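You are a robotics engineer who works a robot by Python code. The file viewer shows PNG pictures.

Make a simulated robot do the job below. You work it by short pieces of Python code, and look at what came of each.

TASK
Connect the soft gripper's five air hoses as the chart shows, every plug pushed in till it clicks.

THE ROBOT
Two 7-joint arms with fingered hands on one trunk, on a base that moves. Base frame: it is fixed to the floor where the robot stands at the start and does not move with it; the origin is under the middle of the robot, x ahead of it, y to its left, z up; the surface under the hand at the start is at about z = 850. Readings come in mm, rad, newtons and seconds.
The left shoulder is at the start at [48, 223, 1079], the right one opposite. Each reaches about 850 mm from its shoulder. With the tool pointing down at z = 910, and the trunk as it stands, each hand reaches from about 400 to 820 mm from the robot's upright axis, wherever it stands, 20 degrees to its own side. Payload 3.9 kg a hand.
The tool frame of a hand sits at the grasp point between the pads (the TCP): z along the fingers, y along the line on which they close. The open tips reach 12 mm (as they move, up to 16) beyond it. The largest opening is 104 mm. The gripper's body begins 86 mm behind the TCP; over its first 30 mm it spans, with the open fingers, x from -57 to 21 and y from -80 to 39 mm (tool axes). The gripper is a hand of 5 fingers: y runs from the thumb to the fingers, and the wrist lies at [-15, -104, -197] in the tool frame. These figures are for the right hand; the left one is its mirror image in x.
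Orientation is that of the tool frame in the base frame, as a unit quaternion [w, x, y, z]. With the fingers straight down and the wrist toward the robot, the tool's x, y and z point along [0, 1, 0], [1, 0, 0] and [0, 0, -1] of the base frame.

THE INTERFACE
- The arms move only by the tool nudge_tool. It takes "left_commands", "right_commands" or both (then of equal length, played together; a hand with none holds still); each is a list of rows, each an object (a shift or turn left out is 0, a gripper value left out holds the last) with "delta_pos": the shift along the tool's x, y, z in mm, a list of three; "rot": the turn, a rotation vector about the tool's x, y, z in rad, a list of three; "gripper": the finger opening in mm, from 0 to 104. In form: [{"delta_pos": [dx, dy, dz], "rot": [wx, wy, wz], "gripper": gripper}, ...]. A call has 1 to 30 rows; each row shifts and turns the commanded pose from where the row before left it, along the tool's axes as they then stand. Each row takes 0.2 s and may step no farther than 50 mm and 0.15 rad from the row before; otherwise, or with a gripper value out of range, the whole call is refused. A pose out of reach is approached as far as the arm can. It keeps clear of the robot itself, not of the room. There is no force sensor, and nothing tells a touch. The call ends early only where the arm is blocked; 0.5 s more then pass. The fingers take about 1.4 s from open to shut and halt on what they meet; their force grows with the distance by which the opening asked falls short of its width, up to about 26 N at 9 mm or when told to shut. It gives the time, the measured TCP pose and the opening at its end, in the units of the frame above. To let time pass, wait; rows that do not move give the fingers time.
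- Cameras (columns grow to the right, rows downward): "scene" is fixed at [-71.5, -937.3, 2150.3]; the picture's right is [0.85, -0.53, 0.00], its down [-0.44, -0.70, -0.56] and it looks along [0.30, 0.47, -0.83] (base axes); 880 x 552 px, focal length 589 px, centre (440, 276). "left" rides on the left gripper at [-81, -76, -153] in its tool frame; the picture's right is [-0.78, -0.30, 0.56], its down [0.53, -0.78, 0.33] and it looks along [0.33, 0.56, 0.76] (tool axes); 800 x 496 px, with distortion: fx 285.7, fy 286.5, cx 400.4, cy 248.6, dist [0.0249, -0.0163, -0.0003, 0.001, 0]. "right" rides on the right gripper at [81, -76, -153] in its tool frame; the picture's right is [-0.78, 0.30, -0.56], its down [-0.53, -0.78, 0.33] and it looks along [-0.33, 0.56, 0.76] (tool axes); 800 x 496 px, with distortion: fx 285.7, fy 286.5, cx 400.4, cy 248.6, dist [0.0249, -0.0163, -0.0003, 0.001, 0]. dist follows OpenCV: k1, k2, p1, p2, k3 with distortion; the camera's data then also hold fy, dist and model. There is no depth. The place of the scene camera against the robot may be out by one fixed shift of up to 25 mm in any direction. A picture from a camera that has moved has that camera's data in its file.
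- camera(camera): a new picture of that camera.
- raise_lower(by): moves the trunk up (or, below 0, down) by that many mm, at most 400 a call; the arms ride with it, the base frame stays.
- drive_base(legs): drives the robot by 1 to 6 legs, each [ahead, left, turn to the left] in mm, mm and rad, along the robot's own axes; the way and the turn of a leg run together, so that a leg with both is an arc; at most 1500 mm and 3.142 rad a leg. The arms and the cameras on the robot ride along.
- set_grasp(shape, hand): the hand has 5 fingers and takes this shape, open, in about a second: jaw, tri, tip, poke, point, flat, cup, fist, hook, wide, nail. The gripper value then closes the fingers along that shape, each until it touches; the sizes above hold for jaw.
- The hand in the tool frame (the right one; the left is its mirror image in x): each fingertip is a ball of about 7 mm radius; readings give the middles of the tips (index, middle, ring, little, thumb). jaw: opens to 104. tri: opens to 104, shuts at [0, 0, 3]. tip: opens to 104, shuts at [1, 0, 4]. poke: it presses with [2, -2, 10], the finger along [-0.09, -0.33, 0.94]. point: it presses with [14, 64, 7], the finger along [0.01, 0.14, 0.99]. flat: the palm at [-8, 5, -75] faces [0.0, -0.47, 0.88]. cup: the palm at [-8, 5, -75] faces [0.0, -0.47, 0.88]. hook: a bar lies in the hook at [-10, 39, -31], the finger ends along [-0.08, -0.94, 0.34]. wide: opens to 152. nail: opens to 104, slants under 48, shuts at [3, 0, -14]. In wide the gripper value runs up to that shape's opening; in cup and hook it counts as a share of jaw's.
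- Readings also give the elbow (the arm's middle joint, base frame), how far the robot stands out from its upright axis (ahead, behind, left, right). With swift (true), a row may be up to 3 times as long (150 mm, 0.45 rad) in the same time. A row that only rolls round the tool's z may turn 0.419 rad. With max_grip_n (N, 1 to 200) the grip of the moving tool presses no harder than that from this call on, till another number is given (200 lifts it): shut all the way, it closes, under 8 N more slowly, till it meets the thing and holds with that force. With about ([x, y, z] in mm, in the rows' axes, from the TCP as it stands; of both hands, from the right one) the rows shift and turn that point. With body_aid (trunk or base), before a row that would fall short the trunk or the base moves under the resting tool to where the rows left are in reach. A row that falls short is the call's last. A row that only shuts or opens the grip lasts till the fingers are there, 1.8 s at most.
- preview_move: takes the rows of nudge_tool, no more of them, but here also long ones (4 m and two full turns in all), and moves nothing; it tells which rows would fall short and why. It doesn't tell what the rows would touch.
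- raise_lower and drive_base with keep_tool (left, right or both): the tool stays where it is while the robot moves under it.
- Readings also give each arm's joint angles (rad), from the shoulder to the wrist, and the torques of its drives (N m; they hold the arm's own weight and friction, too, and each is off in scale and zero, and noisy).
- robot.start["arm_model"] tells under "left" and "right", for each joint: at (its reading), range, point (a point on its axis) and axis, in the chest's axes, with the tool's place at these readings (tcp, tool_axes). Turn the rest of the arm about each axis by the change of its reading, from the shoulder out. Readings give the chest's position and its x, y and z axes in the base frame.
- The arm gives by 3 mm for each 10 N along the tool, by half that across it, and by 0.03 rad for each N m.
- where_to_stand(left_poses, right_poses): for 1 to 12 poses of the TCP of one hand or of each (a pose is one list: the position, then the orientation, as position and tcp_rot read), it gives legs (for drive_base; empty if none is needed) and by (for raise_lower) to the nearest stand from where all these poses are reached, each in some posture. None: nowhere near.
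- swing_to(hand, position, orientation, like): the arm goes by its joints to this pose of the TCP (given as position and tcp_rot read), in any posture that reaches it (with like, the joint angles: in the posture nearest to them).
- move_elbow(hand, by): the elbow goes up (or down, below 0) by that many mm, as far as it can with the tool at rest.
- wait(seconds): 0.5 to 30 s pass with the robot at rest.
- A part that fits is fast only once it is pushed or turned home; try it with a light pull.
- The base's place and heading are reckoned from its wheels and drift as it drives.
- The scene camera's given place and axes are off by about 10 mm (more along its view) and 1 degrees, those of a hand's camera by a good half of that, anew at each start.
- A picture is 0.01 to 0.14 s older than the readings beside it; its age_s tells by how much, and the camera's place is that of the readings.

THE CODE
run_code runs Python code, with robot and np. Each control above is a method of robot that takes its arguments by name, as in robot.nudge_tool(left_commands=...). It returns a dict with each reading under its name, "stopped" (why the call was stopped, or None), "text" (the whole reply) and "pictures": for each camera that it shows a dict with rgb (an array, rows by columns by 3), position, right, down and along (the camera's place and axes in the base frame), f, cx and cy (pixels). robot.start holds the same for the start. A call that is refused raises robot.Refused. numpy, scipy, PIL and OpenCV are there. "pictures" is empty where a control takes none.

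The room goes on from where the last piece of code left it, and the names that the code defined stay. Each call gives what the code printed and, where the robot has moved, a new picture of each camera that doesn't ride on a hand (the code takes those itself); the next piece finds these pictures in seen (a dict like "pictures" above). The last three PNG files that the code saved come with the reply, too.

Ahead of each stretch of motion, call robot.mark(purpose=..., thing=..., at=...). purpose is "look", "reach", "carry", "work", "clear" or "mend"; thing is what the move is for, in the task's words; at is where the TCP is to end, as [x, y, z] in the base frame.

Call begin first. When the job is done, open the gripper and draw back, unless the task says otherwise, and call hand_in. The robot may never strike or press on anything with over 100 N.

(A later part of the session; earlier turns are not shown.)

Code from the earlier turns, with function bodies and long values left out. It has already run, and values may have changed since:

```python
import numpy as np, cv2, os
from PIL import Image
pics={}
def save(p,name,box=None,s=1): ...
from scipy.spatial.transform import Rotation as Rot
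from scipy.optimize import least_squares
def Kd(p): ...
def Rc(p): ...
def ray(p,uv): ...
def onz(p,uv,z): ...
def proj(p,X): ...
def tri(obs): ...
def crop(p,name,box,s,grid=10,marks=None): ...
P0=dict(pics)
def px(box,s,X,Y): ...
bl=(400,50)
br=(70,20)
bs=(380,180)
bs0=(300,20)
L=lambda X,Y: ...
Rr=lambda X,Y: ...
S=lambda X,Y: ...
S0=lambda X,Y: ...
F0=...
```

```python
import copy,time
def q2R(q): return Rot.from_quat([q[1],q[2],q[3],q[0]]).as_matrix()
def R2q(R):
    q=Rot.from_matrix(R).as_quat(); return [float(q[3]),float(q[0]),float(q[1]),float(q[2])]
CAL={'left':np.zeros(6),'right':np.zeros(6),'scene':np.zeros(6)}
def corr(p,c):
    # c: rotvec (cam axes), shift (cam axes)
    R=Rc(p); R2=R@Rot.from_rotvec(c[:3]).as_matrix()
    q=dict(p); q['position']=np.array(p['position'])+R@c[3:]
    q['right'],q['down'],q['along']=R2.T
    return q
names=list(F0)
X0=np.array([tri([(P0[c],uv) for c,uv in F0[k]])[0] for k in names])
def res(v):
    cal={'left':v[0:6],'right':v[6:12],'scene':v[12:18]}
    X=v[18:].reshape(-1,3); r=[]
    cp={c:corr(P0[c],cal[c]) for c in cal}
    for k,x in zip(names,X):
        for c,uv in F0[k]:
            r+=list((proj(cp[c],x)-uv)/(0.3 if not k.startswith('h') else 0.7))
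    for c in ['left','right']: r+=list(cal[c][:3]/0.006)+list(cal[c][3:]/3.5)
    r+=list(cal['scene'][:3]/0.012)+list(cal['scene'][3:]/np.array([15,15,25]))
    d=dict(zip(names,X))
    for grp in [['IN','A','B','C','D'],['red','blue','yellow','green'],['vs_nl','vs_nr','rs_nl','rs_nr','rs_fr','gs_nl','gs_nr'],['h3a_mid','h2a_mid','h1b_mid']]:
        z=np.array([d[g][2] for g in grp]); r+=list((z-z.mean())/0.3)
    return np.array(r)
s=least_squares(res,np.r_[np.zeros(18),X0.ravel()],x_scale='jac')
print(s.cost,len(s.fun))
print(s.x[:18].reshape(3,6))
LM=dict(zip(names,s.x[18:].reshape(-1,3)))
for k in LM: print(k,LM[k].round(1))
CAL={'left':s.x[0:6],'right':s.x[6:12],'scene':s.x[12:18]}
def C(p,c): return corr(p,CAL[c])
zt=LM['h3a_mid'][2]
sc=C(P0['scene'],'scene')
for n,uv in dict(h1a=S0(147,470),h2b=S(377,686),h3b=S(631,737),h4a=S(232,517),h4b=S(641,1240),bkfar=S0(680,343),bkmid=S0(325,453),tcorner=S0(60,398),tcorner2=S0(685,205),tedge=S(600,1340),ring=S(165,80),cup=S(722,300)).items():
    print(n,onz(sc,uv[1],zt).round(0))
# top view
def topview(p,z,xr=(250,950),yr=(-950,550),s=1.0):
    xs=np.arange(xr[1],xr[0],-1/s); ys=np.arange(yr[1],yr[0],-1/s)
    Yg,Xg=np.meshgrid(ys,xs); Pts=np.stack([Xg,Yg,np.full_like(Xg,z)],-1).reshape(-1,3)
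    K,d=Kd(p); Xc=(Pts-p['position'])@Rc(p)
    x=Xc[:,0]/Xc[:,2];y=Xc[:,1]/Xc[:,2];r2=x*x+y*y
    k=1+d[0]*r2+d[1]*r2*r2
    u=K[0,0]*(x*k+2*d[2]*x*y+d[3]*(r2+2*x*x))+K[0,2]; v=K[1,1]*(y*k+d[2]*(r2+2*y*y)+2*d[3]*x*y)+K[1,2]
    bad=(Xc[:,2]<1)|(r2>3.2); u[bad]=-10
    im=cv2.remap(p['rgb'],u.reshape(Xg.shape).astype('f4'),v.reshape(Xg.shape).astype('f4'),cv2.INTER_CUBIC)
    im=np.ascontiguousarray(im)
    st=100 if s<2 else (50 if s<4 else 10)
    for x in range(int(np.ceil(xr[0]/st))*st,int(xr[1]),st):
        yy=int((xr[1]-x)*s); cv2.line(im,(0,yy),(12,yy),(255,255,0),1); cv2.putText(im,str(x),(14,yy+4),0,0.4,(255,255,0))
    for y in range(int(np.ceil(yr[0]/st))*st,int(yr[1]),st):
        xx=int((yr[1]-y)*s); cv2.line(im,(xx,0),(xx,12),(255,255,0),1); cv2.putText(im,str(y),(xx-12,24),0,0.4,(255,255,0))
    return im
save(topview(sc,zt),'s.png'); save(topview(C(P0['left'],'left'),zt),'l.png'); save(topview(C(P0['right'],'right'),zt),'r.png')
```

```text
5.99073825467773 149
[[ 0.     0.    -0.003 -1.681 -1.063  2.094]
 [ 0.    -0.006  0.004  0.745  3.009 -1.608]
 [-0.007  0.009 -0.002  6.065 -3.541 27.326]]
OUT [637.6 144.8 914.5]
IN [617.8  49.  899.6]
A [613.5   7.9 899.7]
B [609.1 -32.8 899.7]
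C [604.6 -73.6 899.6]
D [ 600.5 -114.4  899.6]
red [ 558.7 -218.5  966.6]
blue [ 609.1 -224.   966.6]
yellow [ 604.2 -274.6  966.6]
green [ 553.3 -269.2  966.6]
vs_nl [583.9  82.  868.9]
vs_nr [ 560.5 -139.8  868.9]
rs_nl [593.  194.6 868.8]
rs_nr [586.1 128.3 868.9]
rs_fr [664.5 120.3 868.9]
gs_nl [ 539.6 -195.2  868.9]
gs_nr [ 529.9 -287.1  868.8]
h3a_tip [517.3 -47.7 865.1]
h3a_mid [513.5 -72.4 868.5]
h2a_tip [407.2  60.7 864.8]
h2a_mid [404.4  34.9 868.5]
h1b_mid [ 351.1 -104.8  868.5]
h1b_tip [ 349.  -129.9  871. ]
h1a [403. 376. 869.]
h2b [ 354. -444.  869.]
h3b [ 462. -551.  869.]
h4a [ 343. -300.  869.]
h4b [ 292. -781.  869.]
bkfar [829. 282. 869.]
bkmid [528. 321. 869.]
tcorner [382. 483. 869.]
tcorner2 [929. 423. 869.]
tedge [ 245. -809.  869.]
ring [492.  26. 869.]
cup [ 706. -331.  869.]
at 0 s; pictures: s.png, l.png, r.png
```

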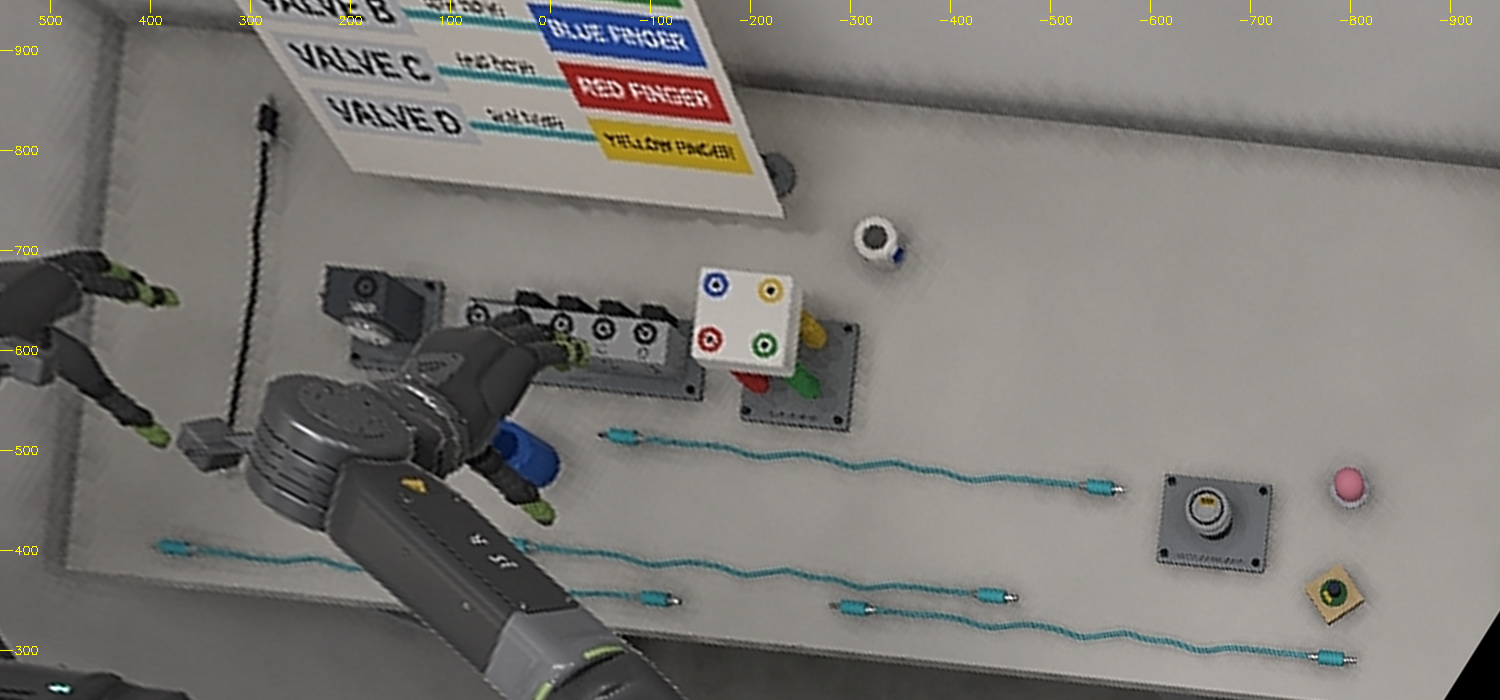

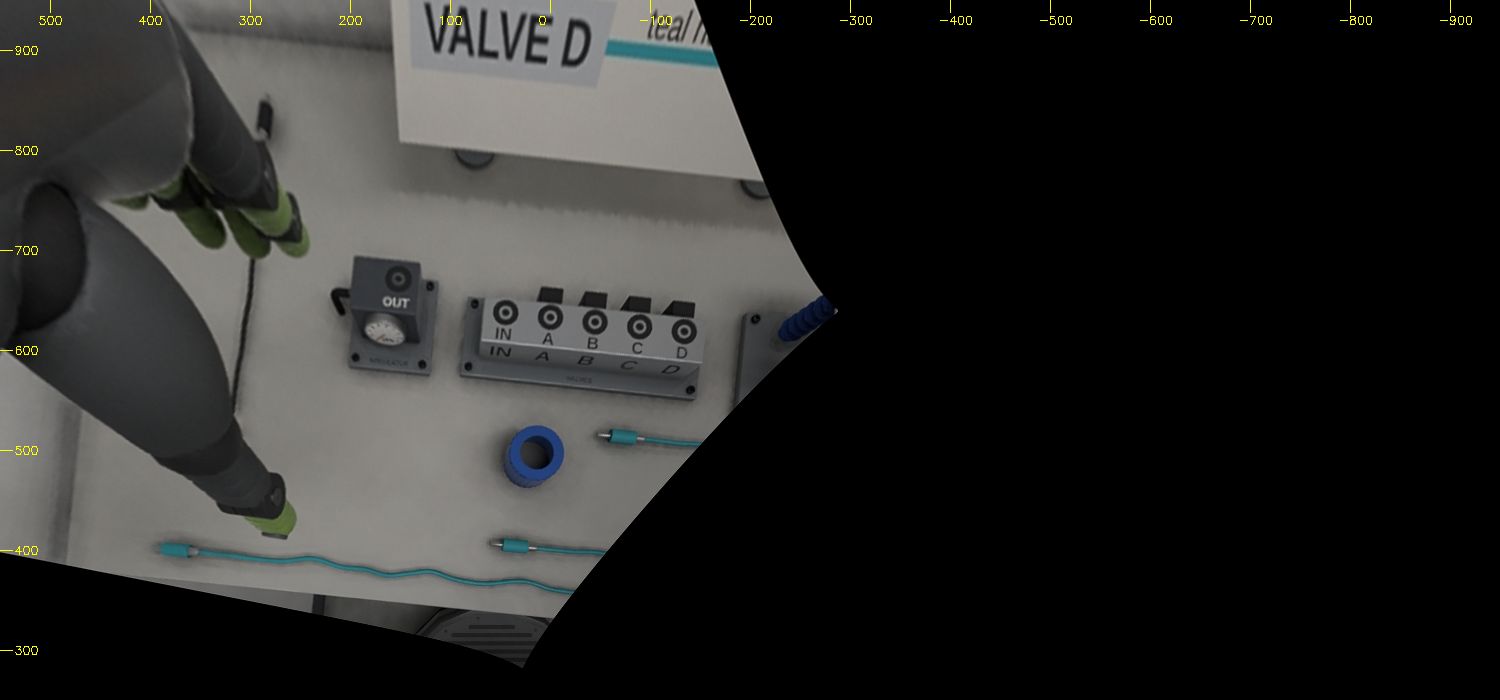

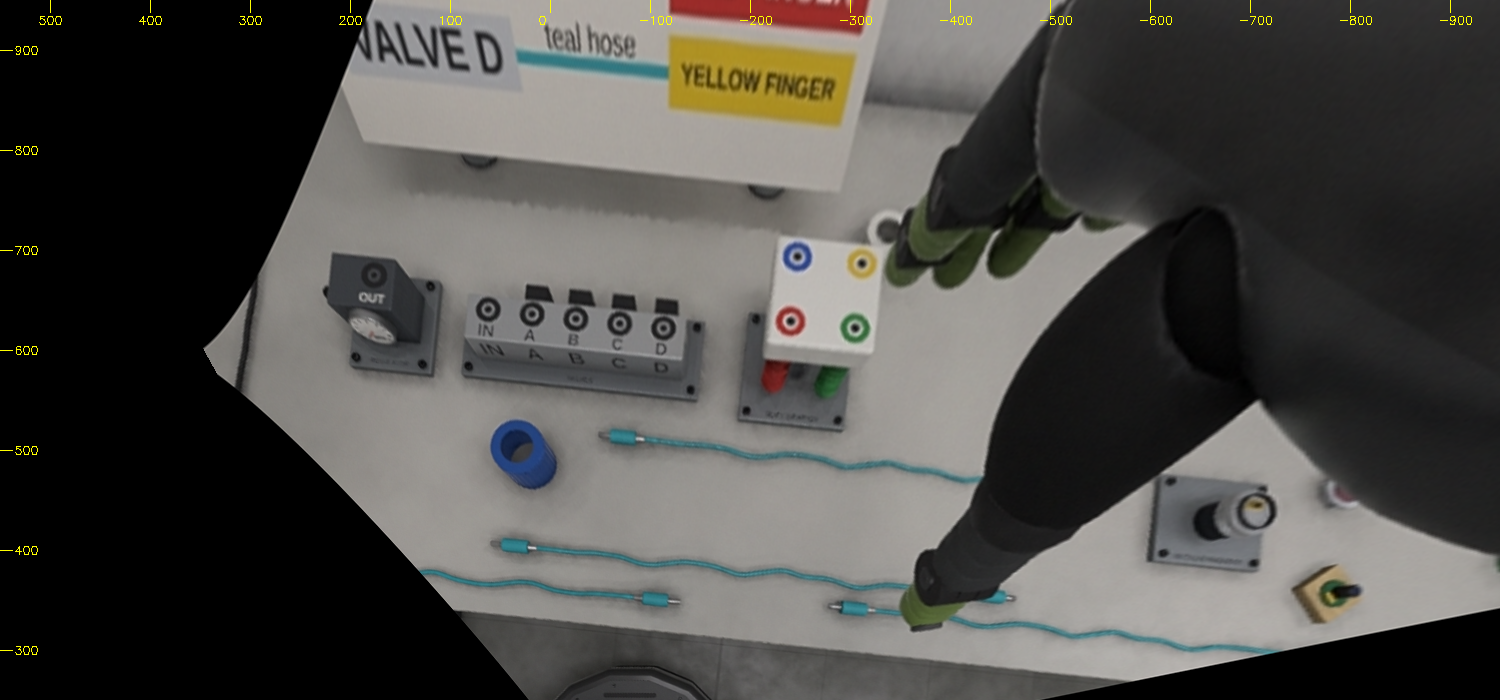

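```python
crop(P0['scene'],'s.png',(0,0,520,420),3,grid=20)
crop(P0['left'],'l.png',(270,150,470,496),4)
crop(P0['right'],'r.png',(330,170,560,440),4)
AM=robot.start['arm_model']
def fk(side,q,chest=None):
    m=AM[side]; T=np.eye(4); pts=[];axs=[]
    for i in range(7):
        a=np.array(m['axis'][i]);a=a/np.linalg.norm(a); p=np.array(m['point'][i])
        pts.append(T[:3,:3]@p+T[:3,3]); axs.append(T[:3,:3]@a)
        R=Rot.from_rotvec(a*(q[i]-m['at'][i])).as_matrix()
        Ti=np.eye(4);Ti[:3,:3]=R;Ti[:3,3]=p-R@p; T=T@Ti
    tcp=T[:3,:3]@np.array(m['tcp'])+T[:3,3]; Rt=T[:3,:3]@np.array(m['tool_axes']).T
    pts=np.array(pts);axs=np.array(axs)
    if chest is not None:
        cp,cR=chest; tcp=cp+cR@tcp;Rt=cR@Rt;pts=cp+pts@cR.T;axs=axs@cR.T
    return tcp,Rt,pts,axs
def chest_of(r): return np.array(r['chest position']),np.array(r['chest axes']).T
ST=robot.start
for sd in ['left','right']:
    t,R,pts,axs=fk(sd,ST[sd+'_joint angles'],chest_of(ST)); print(t,R,pts,(pts-t)@R,axs@R,sep='\n')
print(ST['text'])
```

```text
[ 476.792  174.43  1081.034]
[[-0.001  1.    -0.   ]
 [ 1.     0.001  0.001]
 [ 0.001 -0.    -1.   ]]
[[  48.023  153.7   1078.374]
 [  48.023  223.2   1078.388]
 [ 125.396  283.868 1075.813]
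 [ 315.081  413.93  1083.181]
 [ 345.74   346.735 1148.803]
 [ 372.35   189.214 1278.288]
 [ 405.426  189.192 1234.329]]
[[ -20.351 -428.761    2.654]
 [  49.149 -428.702    2.711]
 [ 109.746 -351.283    5.344]
 [ 239.646 -161.5     -1.899]
 [ 172.491 -130.901  -67.585]
 [  15.08  -104.43  -197.223]
 [  14.983  -71.354 -153.268]]
[[-1.    -0.001 -0.001]
 [ 0.001  0.033 -0.999]
 [-0.616 -0.787 -0.027]
 [-0.542  0.399  0.74 ]
 [ 0.766 -0.128  0.63 ]
 [-0.533 -0.676  0.509]
 [ 0.    -0.602 -0.799]]
[ 376.26  -220.826 1175.043]
[[ 0.001  1.     0.002]
 [ 1.    -0.001 -0.   ]
 [-0.     0.002 -1.   ]]
[[  48.036 -153.4   1078.412]
 [  48.036 -222.9   1078.398]
 [  46.421 -292.032 1148.185]
 [  57.734 -444.31  1320.523]
 [ 130.344 -383.423 1348.539]
 [ 271.457 -235.733 1372.145]
 [ 304.594 -235.831 1328.233]]
[[  67.253 -328.429   96.05 ]
 [  -2.247 -328.389   96.069]
 [ -71.384 -329.842   26.285]
 [-223.665 -318.14  -146.019]
 [-162.741 -245.517 -173.913]
 [ -14.975 -104.448 -197.284]
 [ -15.052  -71.388 -153.313]]
[[-1.     0.001  0.   ]
 [-0.001 -1.     0.022]
 [-0.704 -0.015 -0.71 ]
 [ 0.543 -0.656 -0.524]
 [ 0.719  0.686 -0.114]
 [-0.651  0.606 -0.457]
 [ 0.     0.602  0.799]]
t: 0.0
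left_position: [477.1, 174.5, 1080.2]
left_tcp_rot: [0.0, 0.707, 0.707, 0.0]
left_gripper_width: 103.9
left_shape: jaw
left_fingertips: [[-6.4, 58.3, 1.9], [10.3, 59.2, 3.1], [27.9, 60.2, -0.4], [42.7, 57.3, -18.8], [0.2, -58.7, 1.9]]
left_joint angles: [1.669, 0.665, -0.813, 1.969, 1.164, -2.011, 1.009]
left_joint torques: [14.0, -0.35, 4.87, -1.28, -0.66, 0.61, -0.02]
left_elbow: [314.4, 416.2, 1085.3]
right_position: [376.6, -220.9, 1174.1]
right_tcp_rot: [0.0, 0.707, 0.707, 0.0]
right_gripper_width: 103.4
right_shape: jaw
right_fingertips: [[6.2, 57.9, 3.5], [-11.1, 58.8, 4.3], [-28.7, 58.9, -0.2], [-43.1, 56.9, -19.1], [-0.4, -58.9, 1.7]]
right_joint angles: [0.155, 2.361, 0.7, 2.021, 2.108, -1.243, 0.862]
right_joint torques: [4.81, 5.19, 3.67, -5.02, -0.47, 0.59, 0.02]
right_elbow: [57.5, -445.8, 1320.6]
trunk travel left (down, up): [-200.0, 191.0]
robot x, y, heading: [1.6, 2.0, 0.003]
stands out: [554.0, 415.0, 491.0, 524.0]
chest position: [9.3, -0.1, 1083.0]
chest axes: [[0.9912, 0.0, -0.1321], [0.0, 1.0, 0.0002], [0.1321, -0.0002, 0.9912]]
at 0 s; pictures: s.png, l.png, r.png
```

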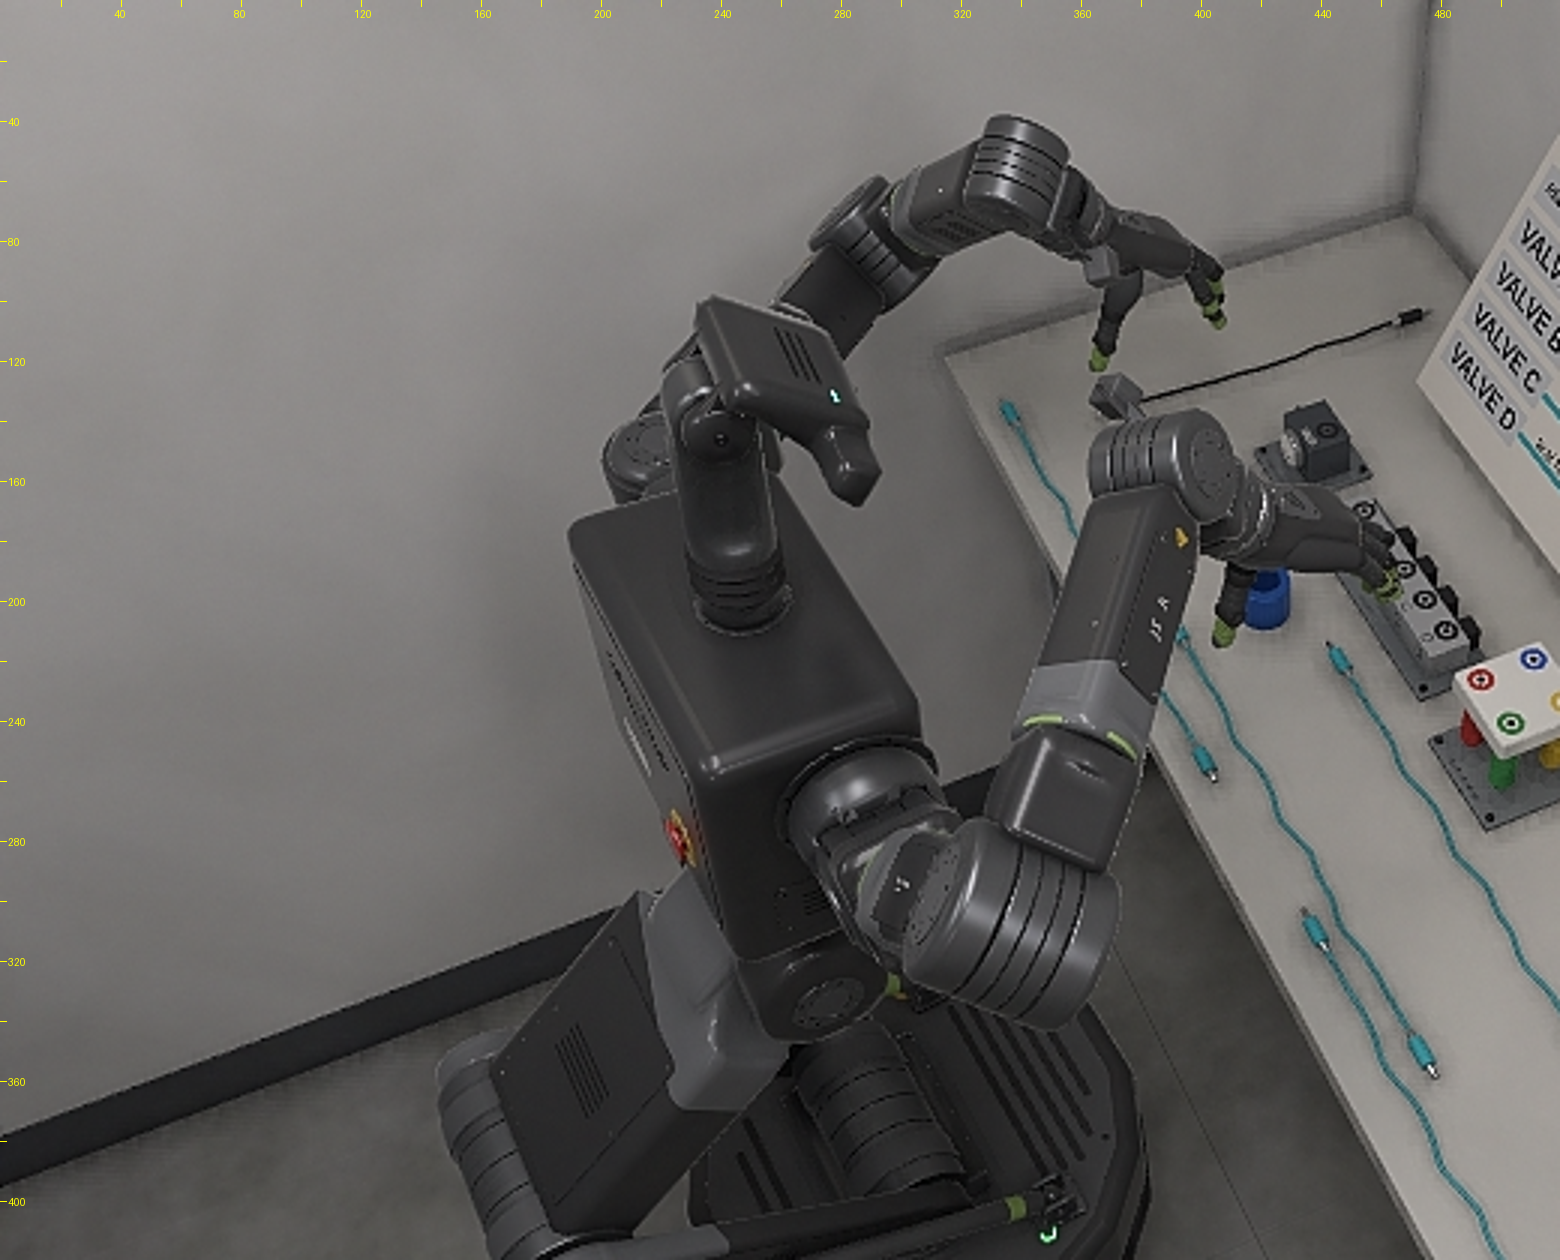

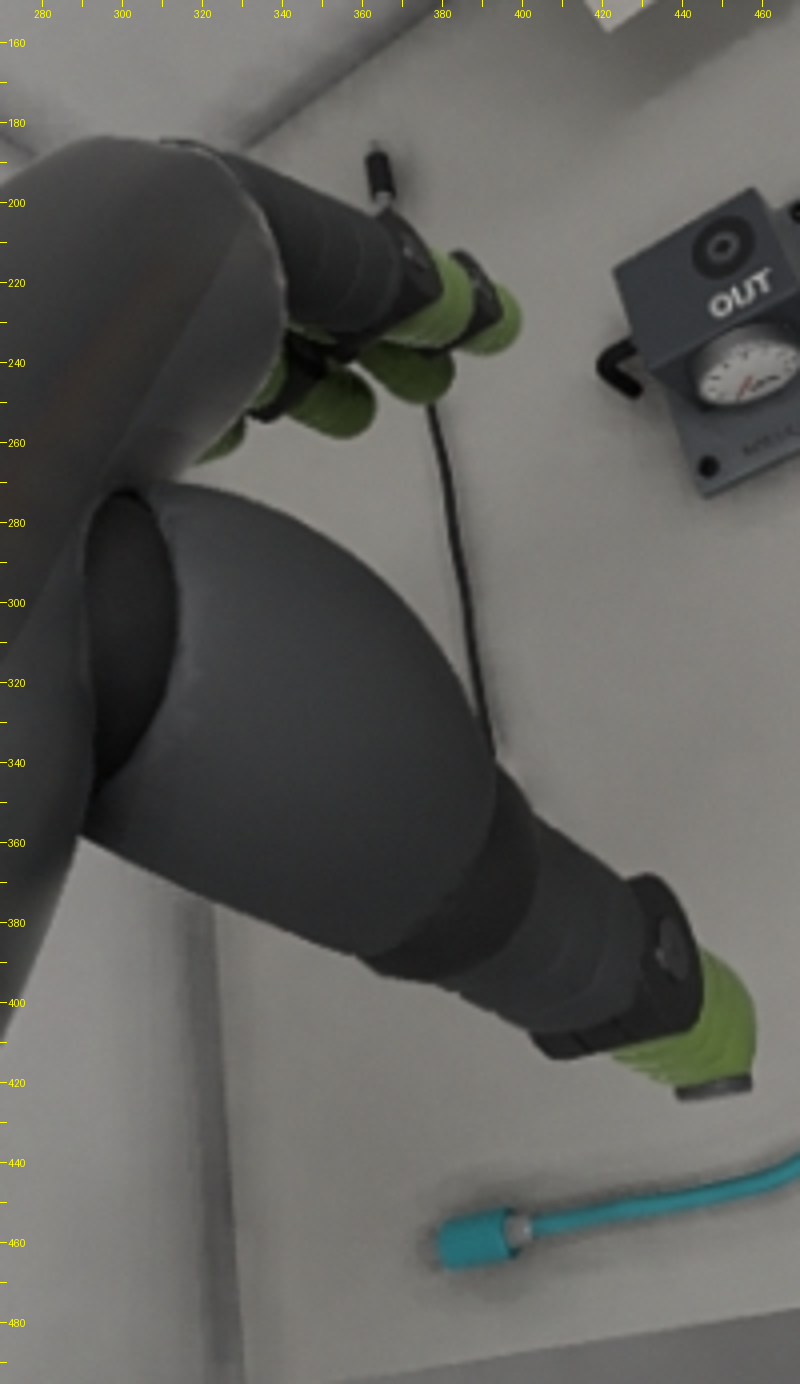

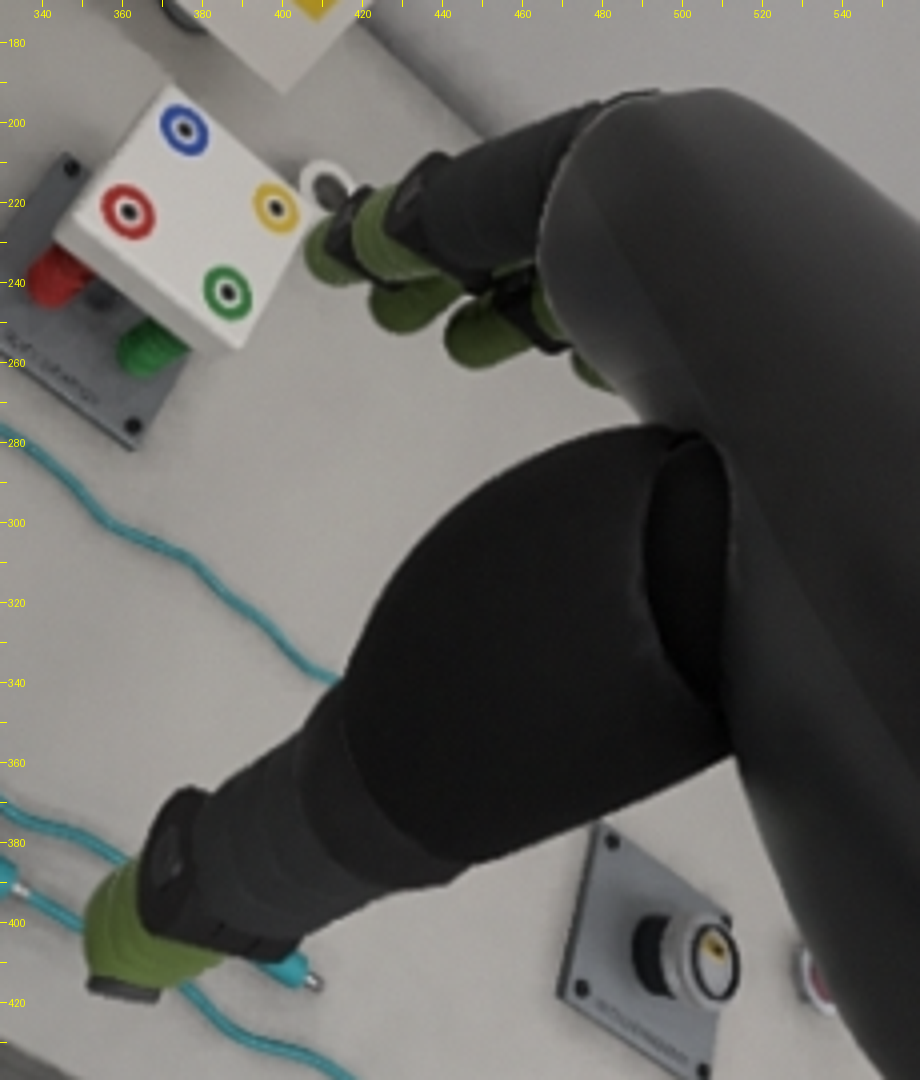

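```python
for uv in [(0,394.5),(149.5,336.8),(330,272)]: print('wall',onz(sc,uv,0).round(0))
cl=C(P0['left'],'left');cr=C(P0['right'],'right')
print('chart BL',tri([(cl,(421.5,157)),(cr,(207,19)),(sc,(472,126.5))]))
print('chart BR',tri([(cr,(400,192.5)),(sc,(545.5,225))]))
print('chart TR',tri([(cr,(526.5,58.5)),(sc,(615.5,136))]))
print('ring top',tri([(cl,px(bl,4,905,808)),(cr,px(br,4,398,632))]))
print('bk far',tri([(cl,px((270,150),4,379,175)),(sc,S0(680,343)[1])]))
print('h1a',tri([(cl,px((270,150),4,478,1238)),(sc,S0(147,470)[1])]))
print('cup',tri([(cr,px((330,170),4,328,190)),(sc,S(723,289)[1])]))
print('pp',tri([(cr,px((330,170),4,715,962)),(sc,S(717,899)[1])]))
for sd,p in [('left',cl),('right',cr)]:
    R=q2R(ST[sd+'_tcp_rot']);t=np.array(ST[sd+'_position'])
    m=proj(p,t+np.array(ST[sd+'_fingertips'])@R.T); m0=proj(P0[sd],t+np.array(ST[sd+'_fingertips'])@R.T)
    print(m,m0)
    crop(p,sd[0]+'.png',(300,170,500,440),4,marks=m)
save(topview(cr,866,(480,560),(-130,-30),10),'s.png')
```

```text
wall [-994.  690.    0.]
wall [-440.  634.    0.]
wall [320. 534.   0.]
chart BL (array([738.935, 140.239, 932.416]), [array([-0.2, -0.3]), array([-0.2,  0.4]), array([ 0. , -0.1])])
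chart BR (array([ 694.739, -267.049,  932.858]), [array([-0. ,  0.1]), array([ 0.1, -0.1])])
chart TR (array([ 831.564, -285.296, 1189.44 ]), [array([-0.3,  1.2]), array([ 0. , -0.7])])
ring top (array([488.161,  20.73 , 904.369]), [array([-0.1, -0.2]), array([-0.1,  0.1])])
bk far (array([830.811, 284.503, 868.164]), [array([0.7, 0.3]), array([ 0.1, -0.5])])
h1a (array([400.814, 368.237, 875.558]), [array([-0.1,  0.1]), array([0., 0.])])
cup (array([ 705.373, -330.114,  882.568]), [array([-0.2,  0.6]), array([ 0.3, -0.5])])
pp (array([ 428.578, -663.065,  903.138]), [array([ 0. , -0.1]), array([-0.1,  0. ])])
[[385.548 230.662]
 [369.981 242.198]
 [350.521 251.636]
 [320.559 257.068]
 [433.938 399.488]] [[383.528 229.364]
 [368.204 240.881]
 [348.982 250.315]
 [319.246 255.723]
 [430.943 395.214]]
[[415.368 229.842]
 [431.732 241.472]
 [451.702 251.27 ]
 [481.931 255.22 ]
 [369.115 395.002]] [[414.765 233.663]
 [431.15  245.326]
 [451.173 255.228]
 [481.588 259.515]
 [367.778 402.091]]
at 0 s; pictures: l.png, r.png, s.png
```

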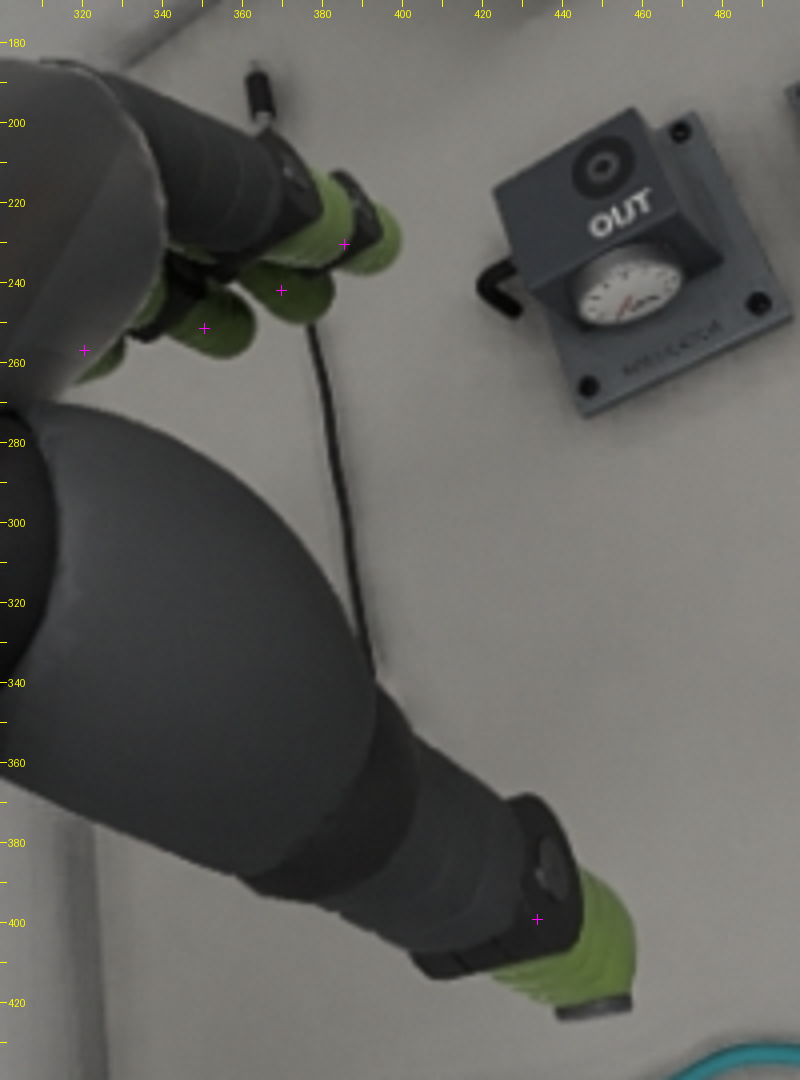

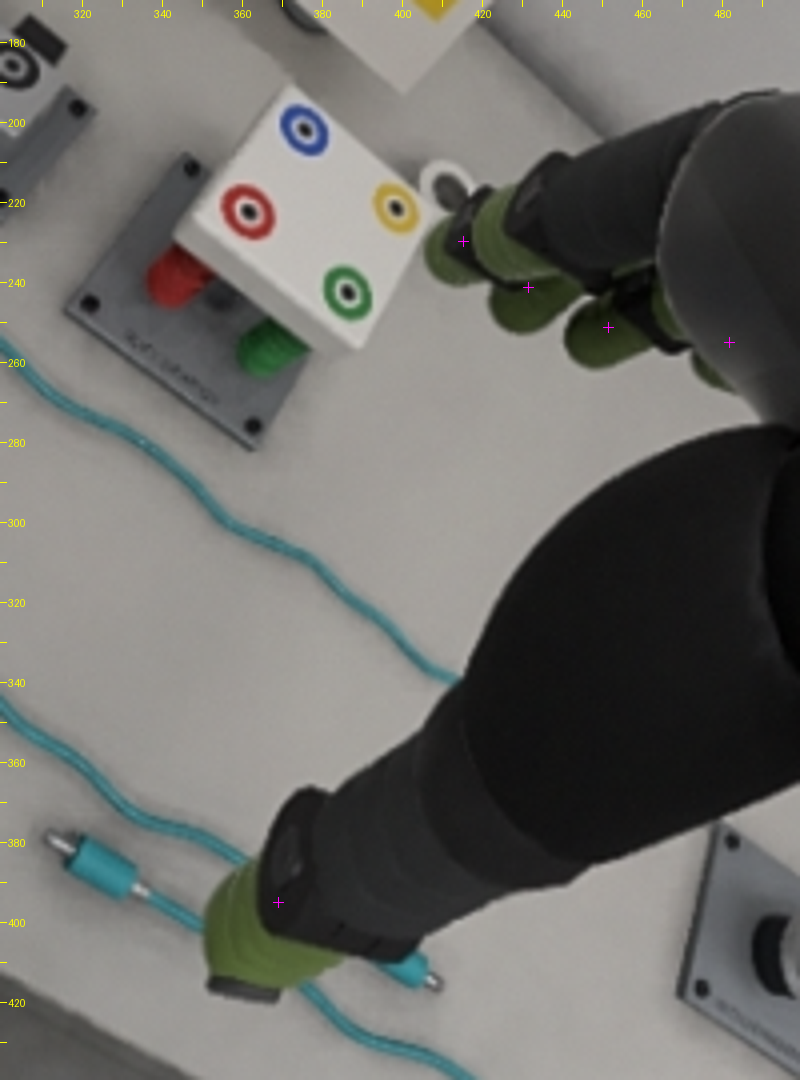

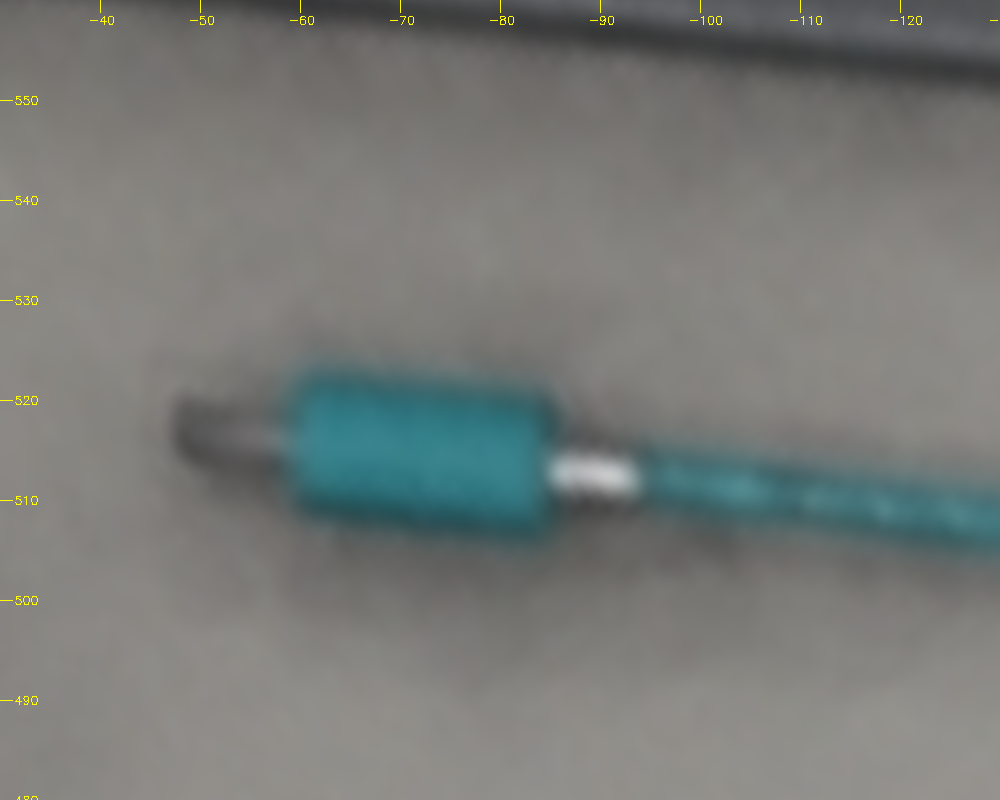

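```python
robot.mark(purpose='reach',thing='hose plugs',at=[513,-72,868])
r=robot.set_grasp(shape='tip',hand='left'); 
r=robot.set_grasp(shape='tip',hand='right'); print(r['text'])
ST=r
def snap(c):
    r=robot.camera(camera=c); p=r['pictures'][c]; p['cam']=c; p['state']={k:v for k,v in r.items() if k not in('pictures','text')}
    return p
pl=snap('left');pr=snap('right');ps=snap('scene')
print(pl['state'].keys())
save(pl,'l.png',None,2);save(pr,'r.png',None,2);crop(ps,'s.png',(330,40,500,230),6)
```

```text
t: 1.8
left_position: [477.1, 174.8, 1080.2]
left_tcp_rot: [-0.001, 0.707, 0.707, -0.001]
left_gripper_width: 104.0
left_shape: tip
left_fingertips: [[0.0, 58.1, 2.2], [8.4, -4.5, -46.7], [25.3, -7.2, -55.4], [37.1, -9.6, -62.0], [0.5, -59.5, 1.6]]
left_joint angles: [1.669, 0.665, -0.813, 1.969, 1.164, -2.011, 1.009]
left_joint torques: [13.84, -0.17, 4.89, -1.28, -0.62, 0.58, -0.02]
left_elbow: [314.4, 416.2, 1085.3]
right_position: [376.6, -220.7, 1174.2]
right_tcp_rot: [0.0, 0.708, 0.706, -0.001]
right_gripper_width: 103.5
right_shape: tip
right_fingertips: [[0.1, 57.2, 2.7], [-9.1, -3.6, -41.8], [-24.6, -7.9, -50.7], [-36.1, -9.3, -55.9], [-0.4, -58.9, 1.7]]
right_joint angles: [0.154, 2.363, 0.7, 2.021, 2.11, -1.243, 0.862]
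right_joint torques: [4.75, 5.26, 3.67, -5.18, -0.45, 0.56, -0.01]
right_elbow: [58.3, -442.6, 1322.2]
trunk travel left (down, up): [-200.0, 191.0]
robot x, y, heading: [1.6, 2.0, 0.003]
stands out: [545.0, 415.0, 491.0, 524.0]
chest position: [9.2, -0.1, 1083.0]
chest axes: [[0.9912, 0.0, -0.132], [0.0, 1.0, 0.0002], [0.132, -0.0002, 0.9912]]
dict_keys(['stopped', 'taken'])
at 2 s; pictures: scene, l.png, r.png, s.png
```

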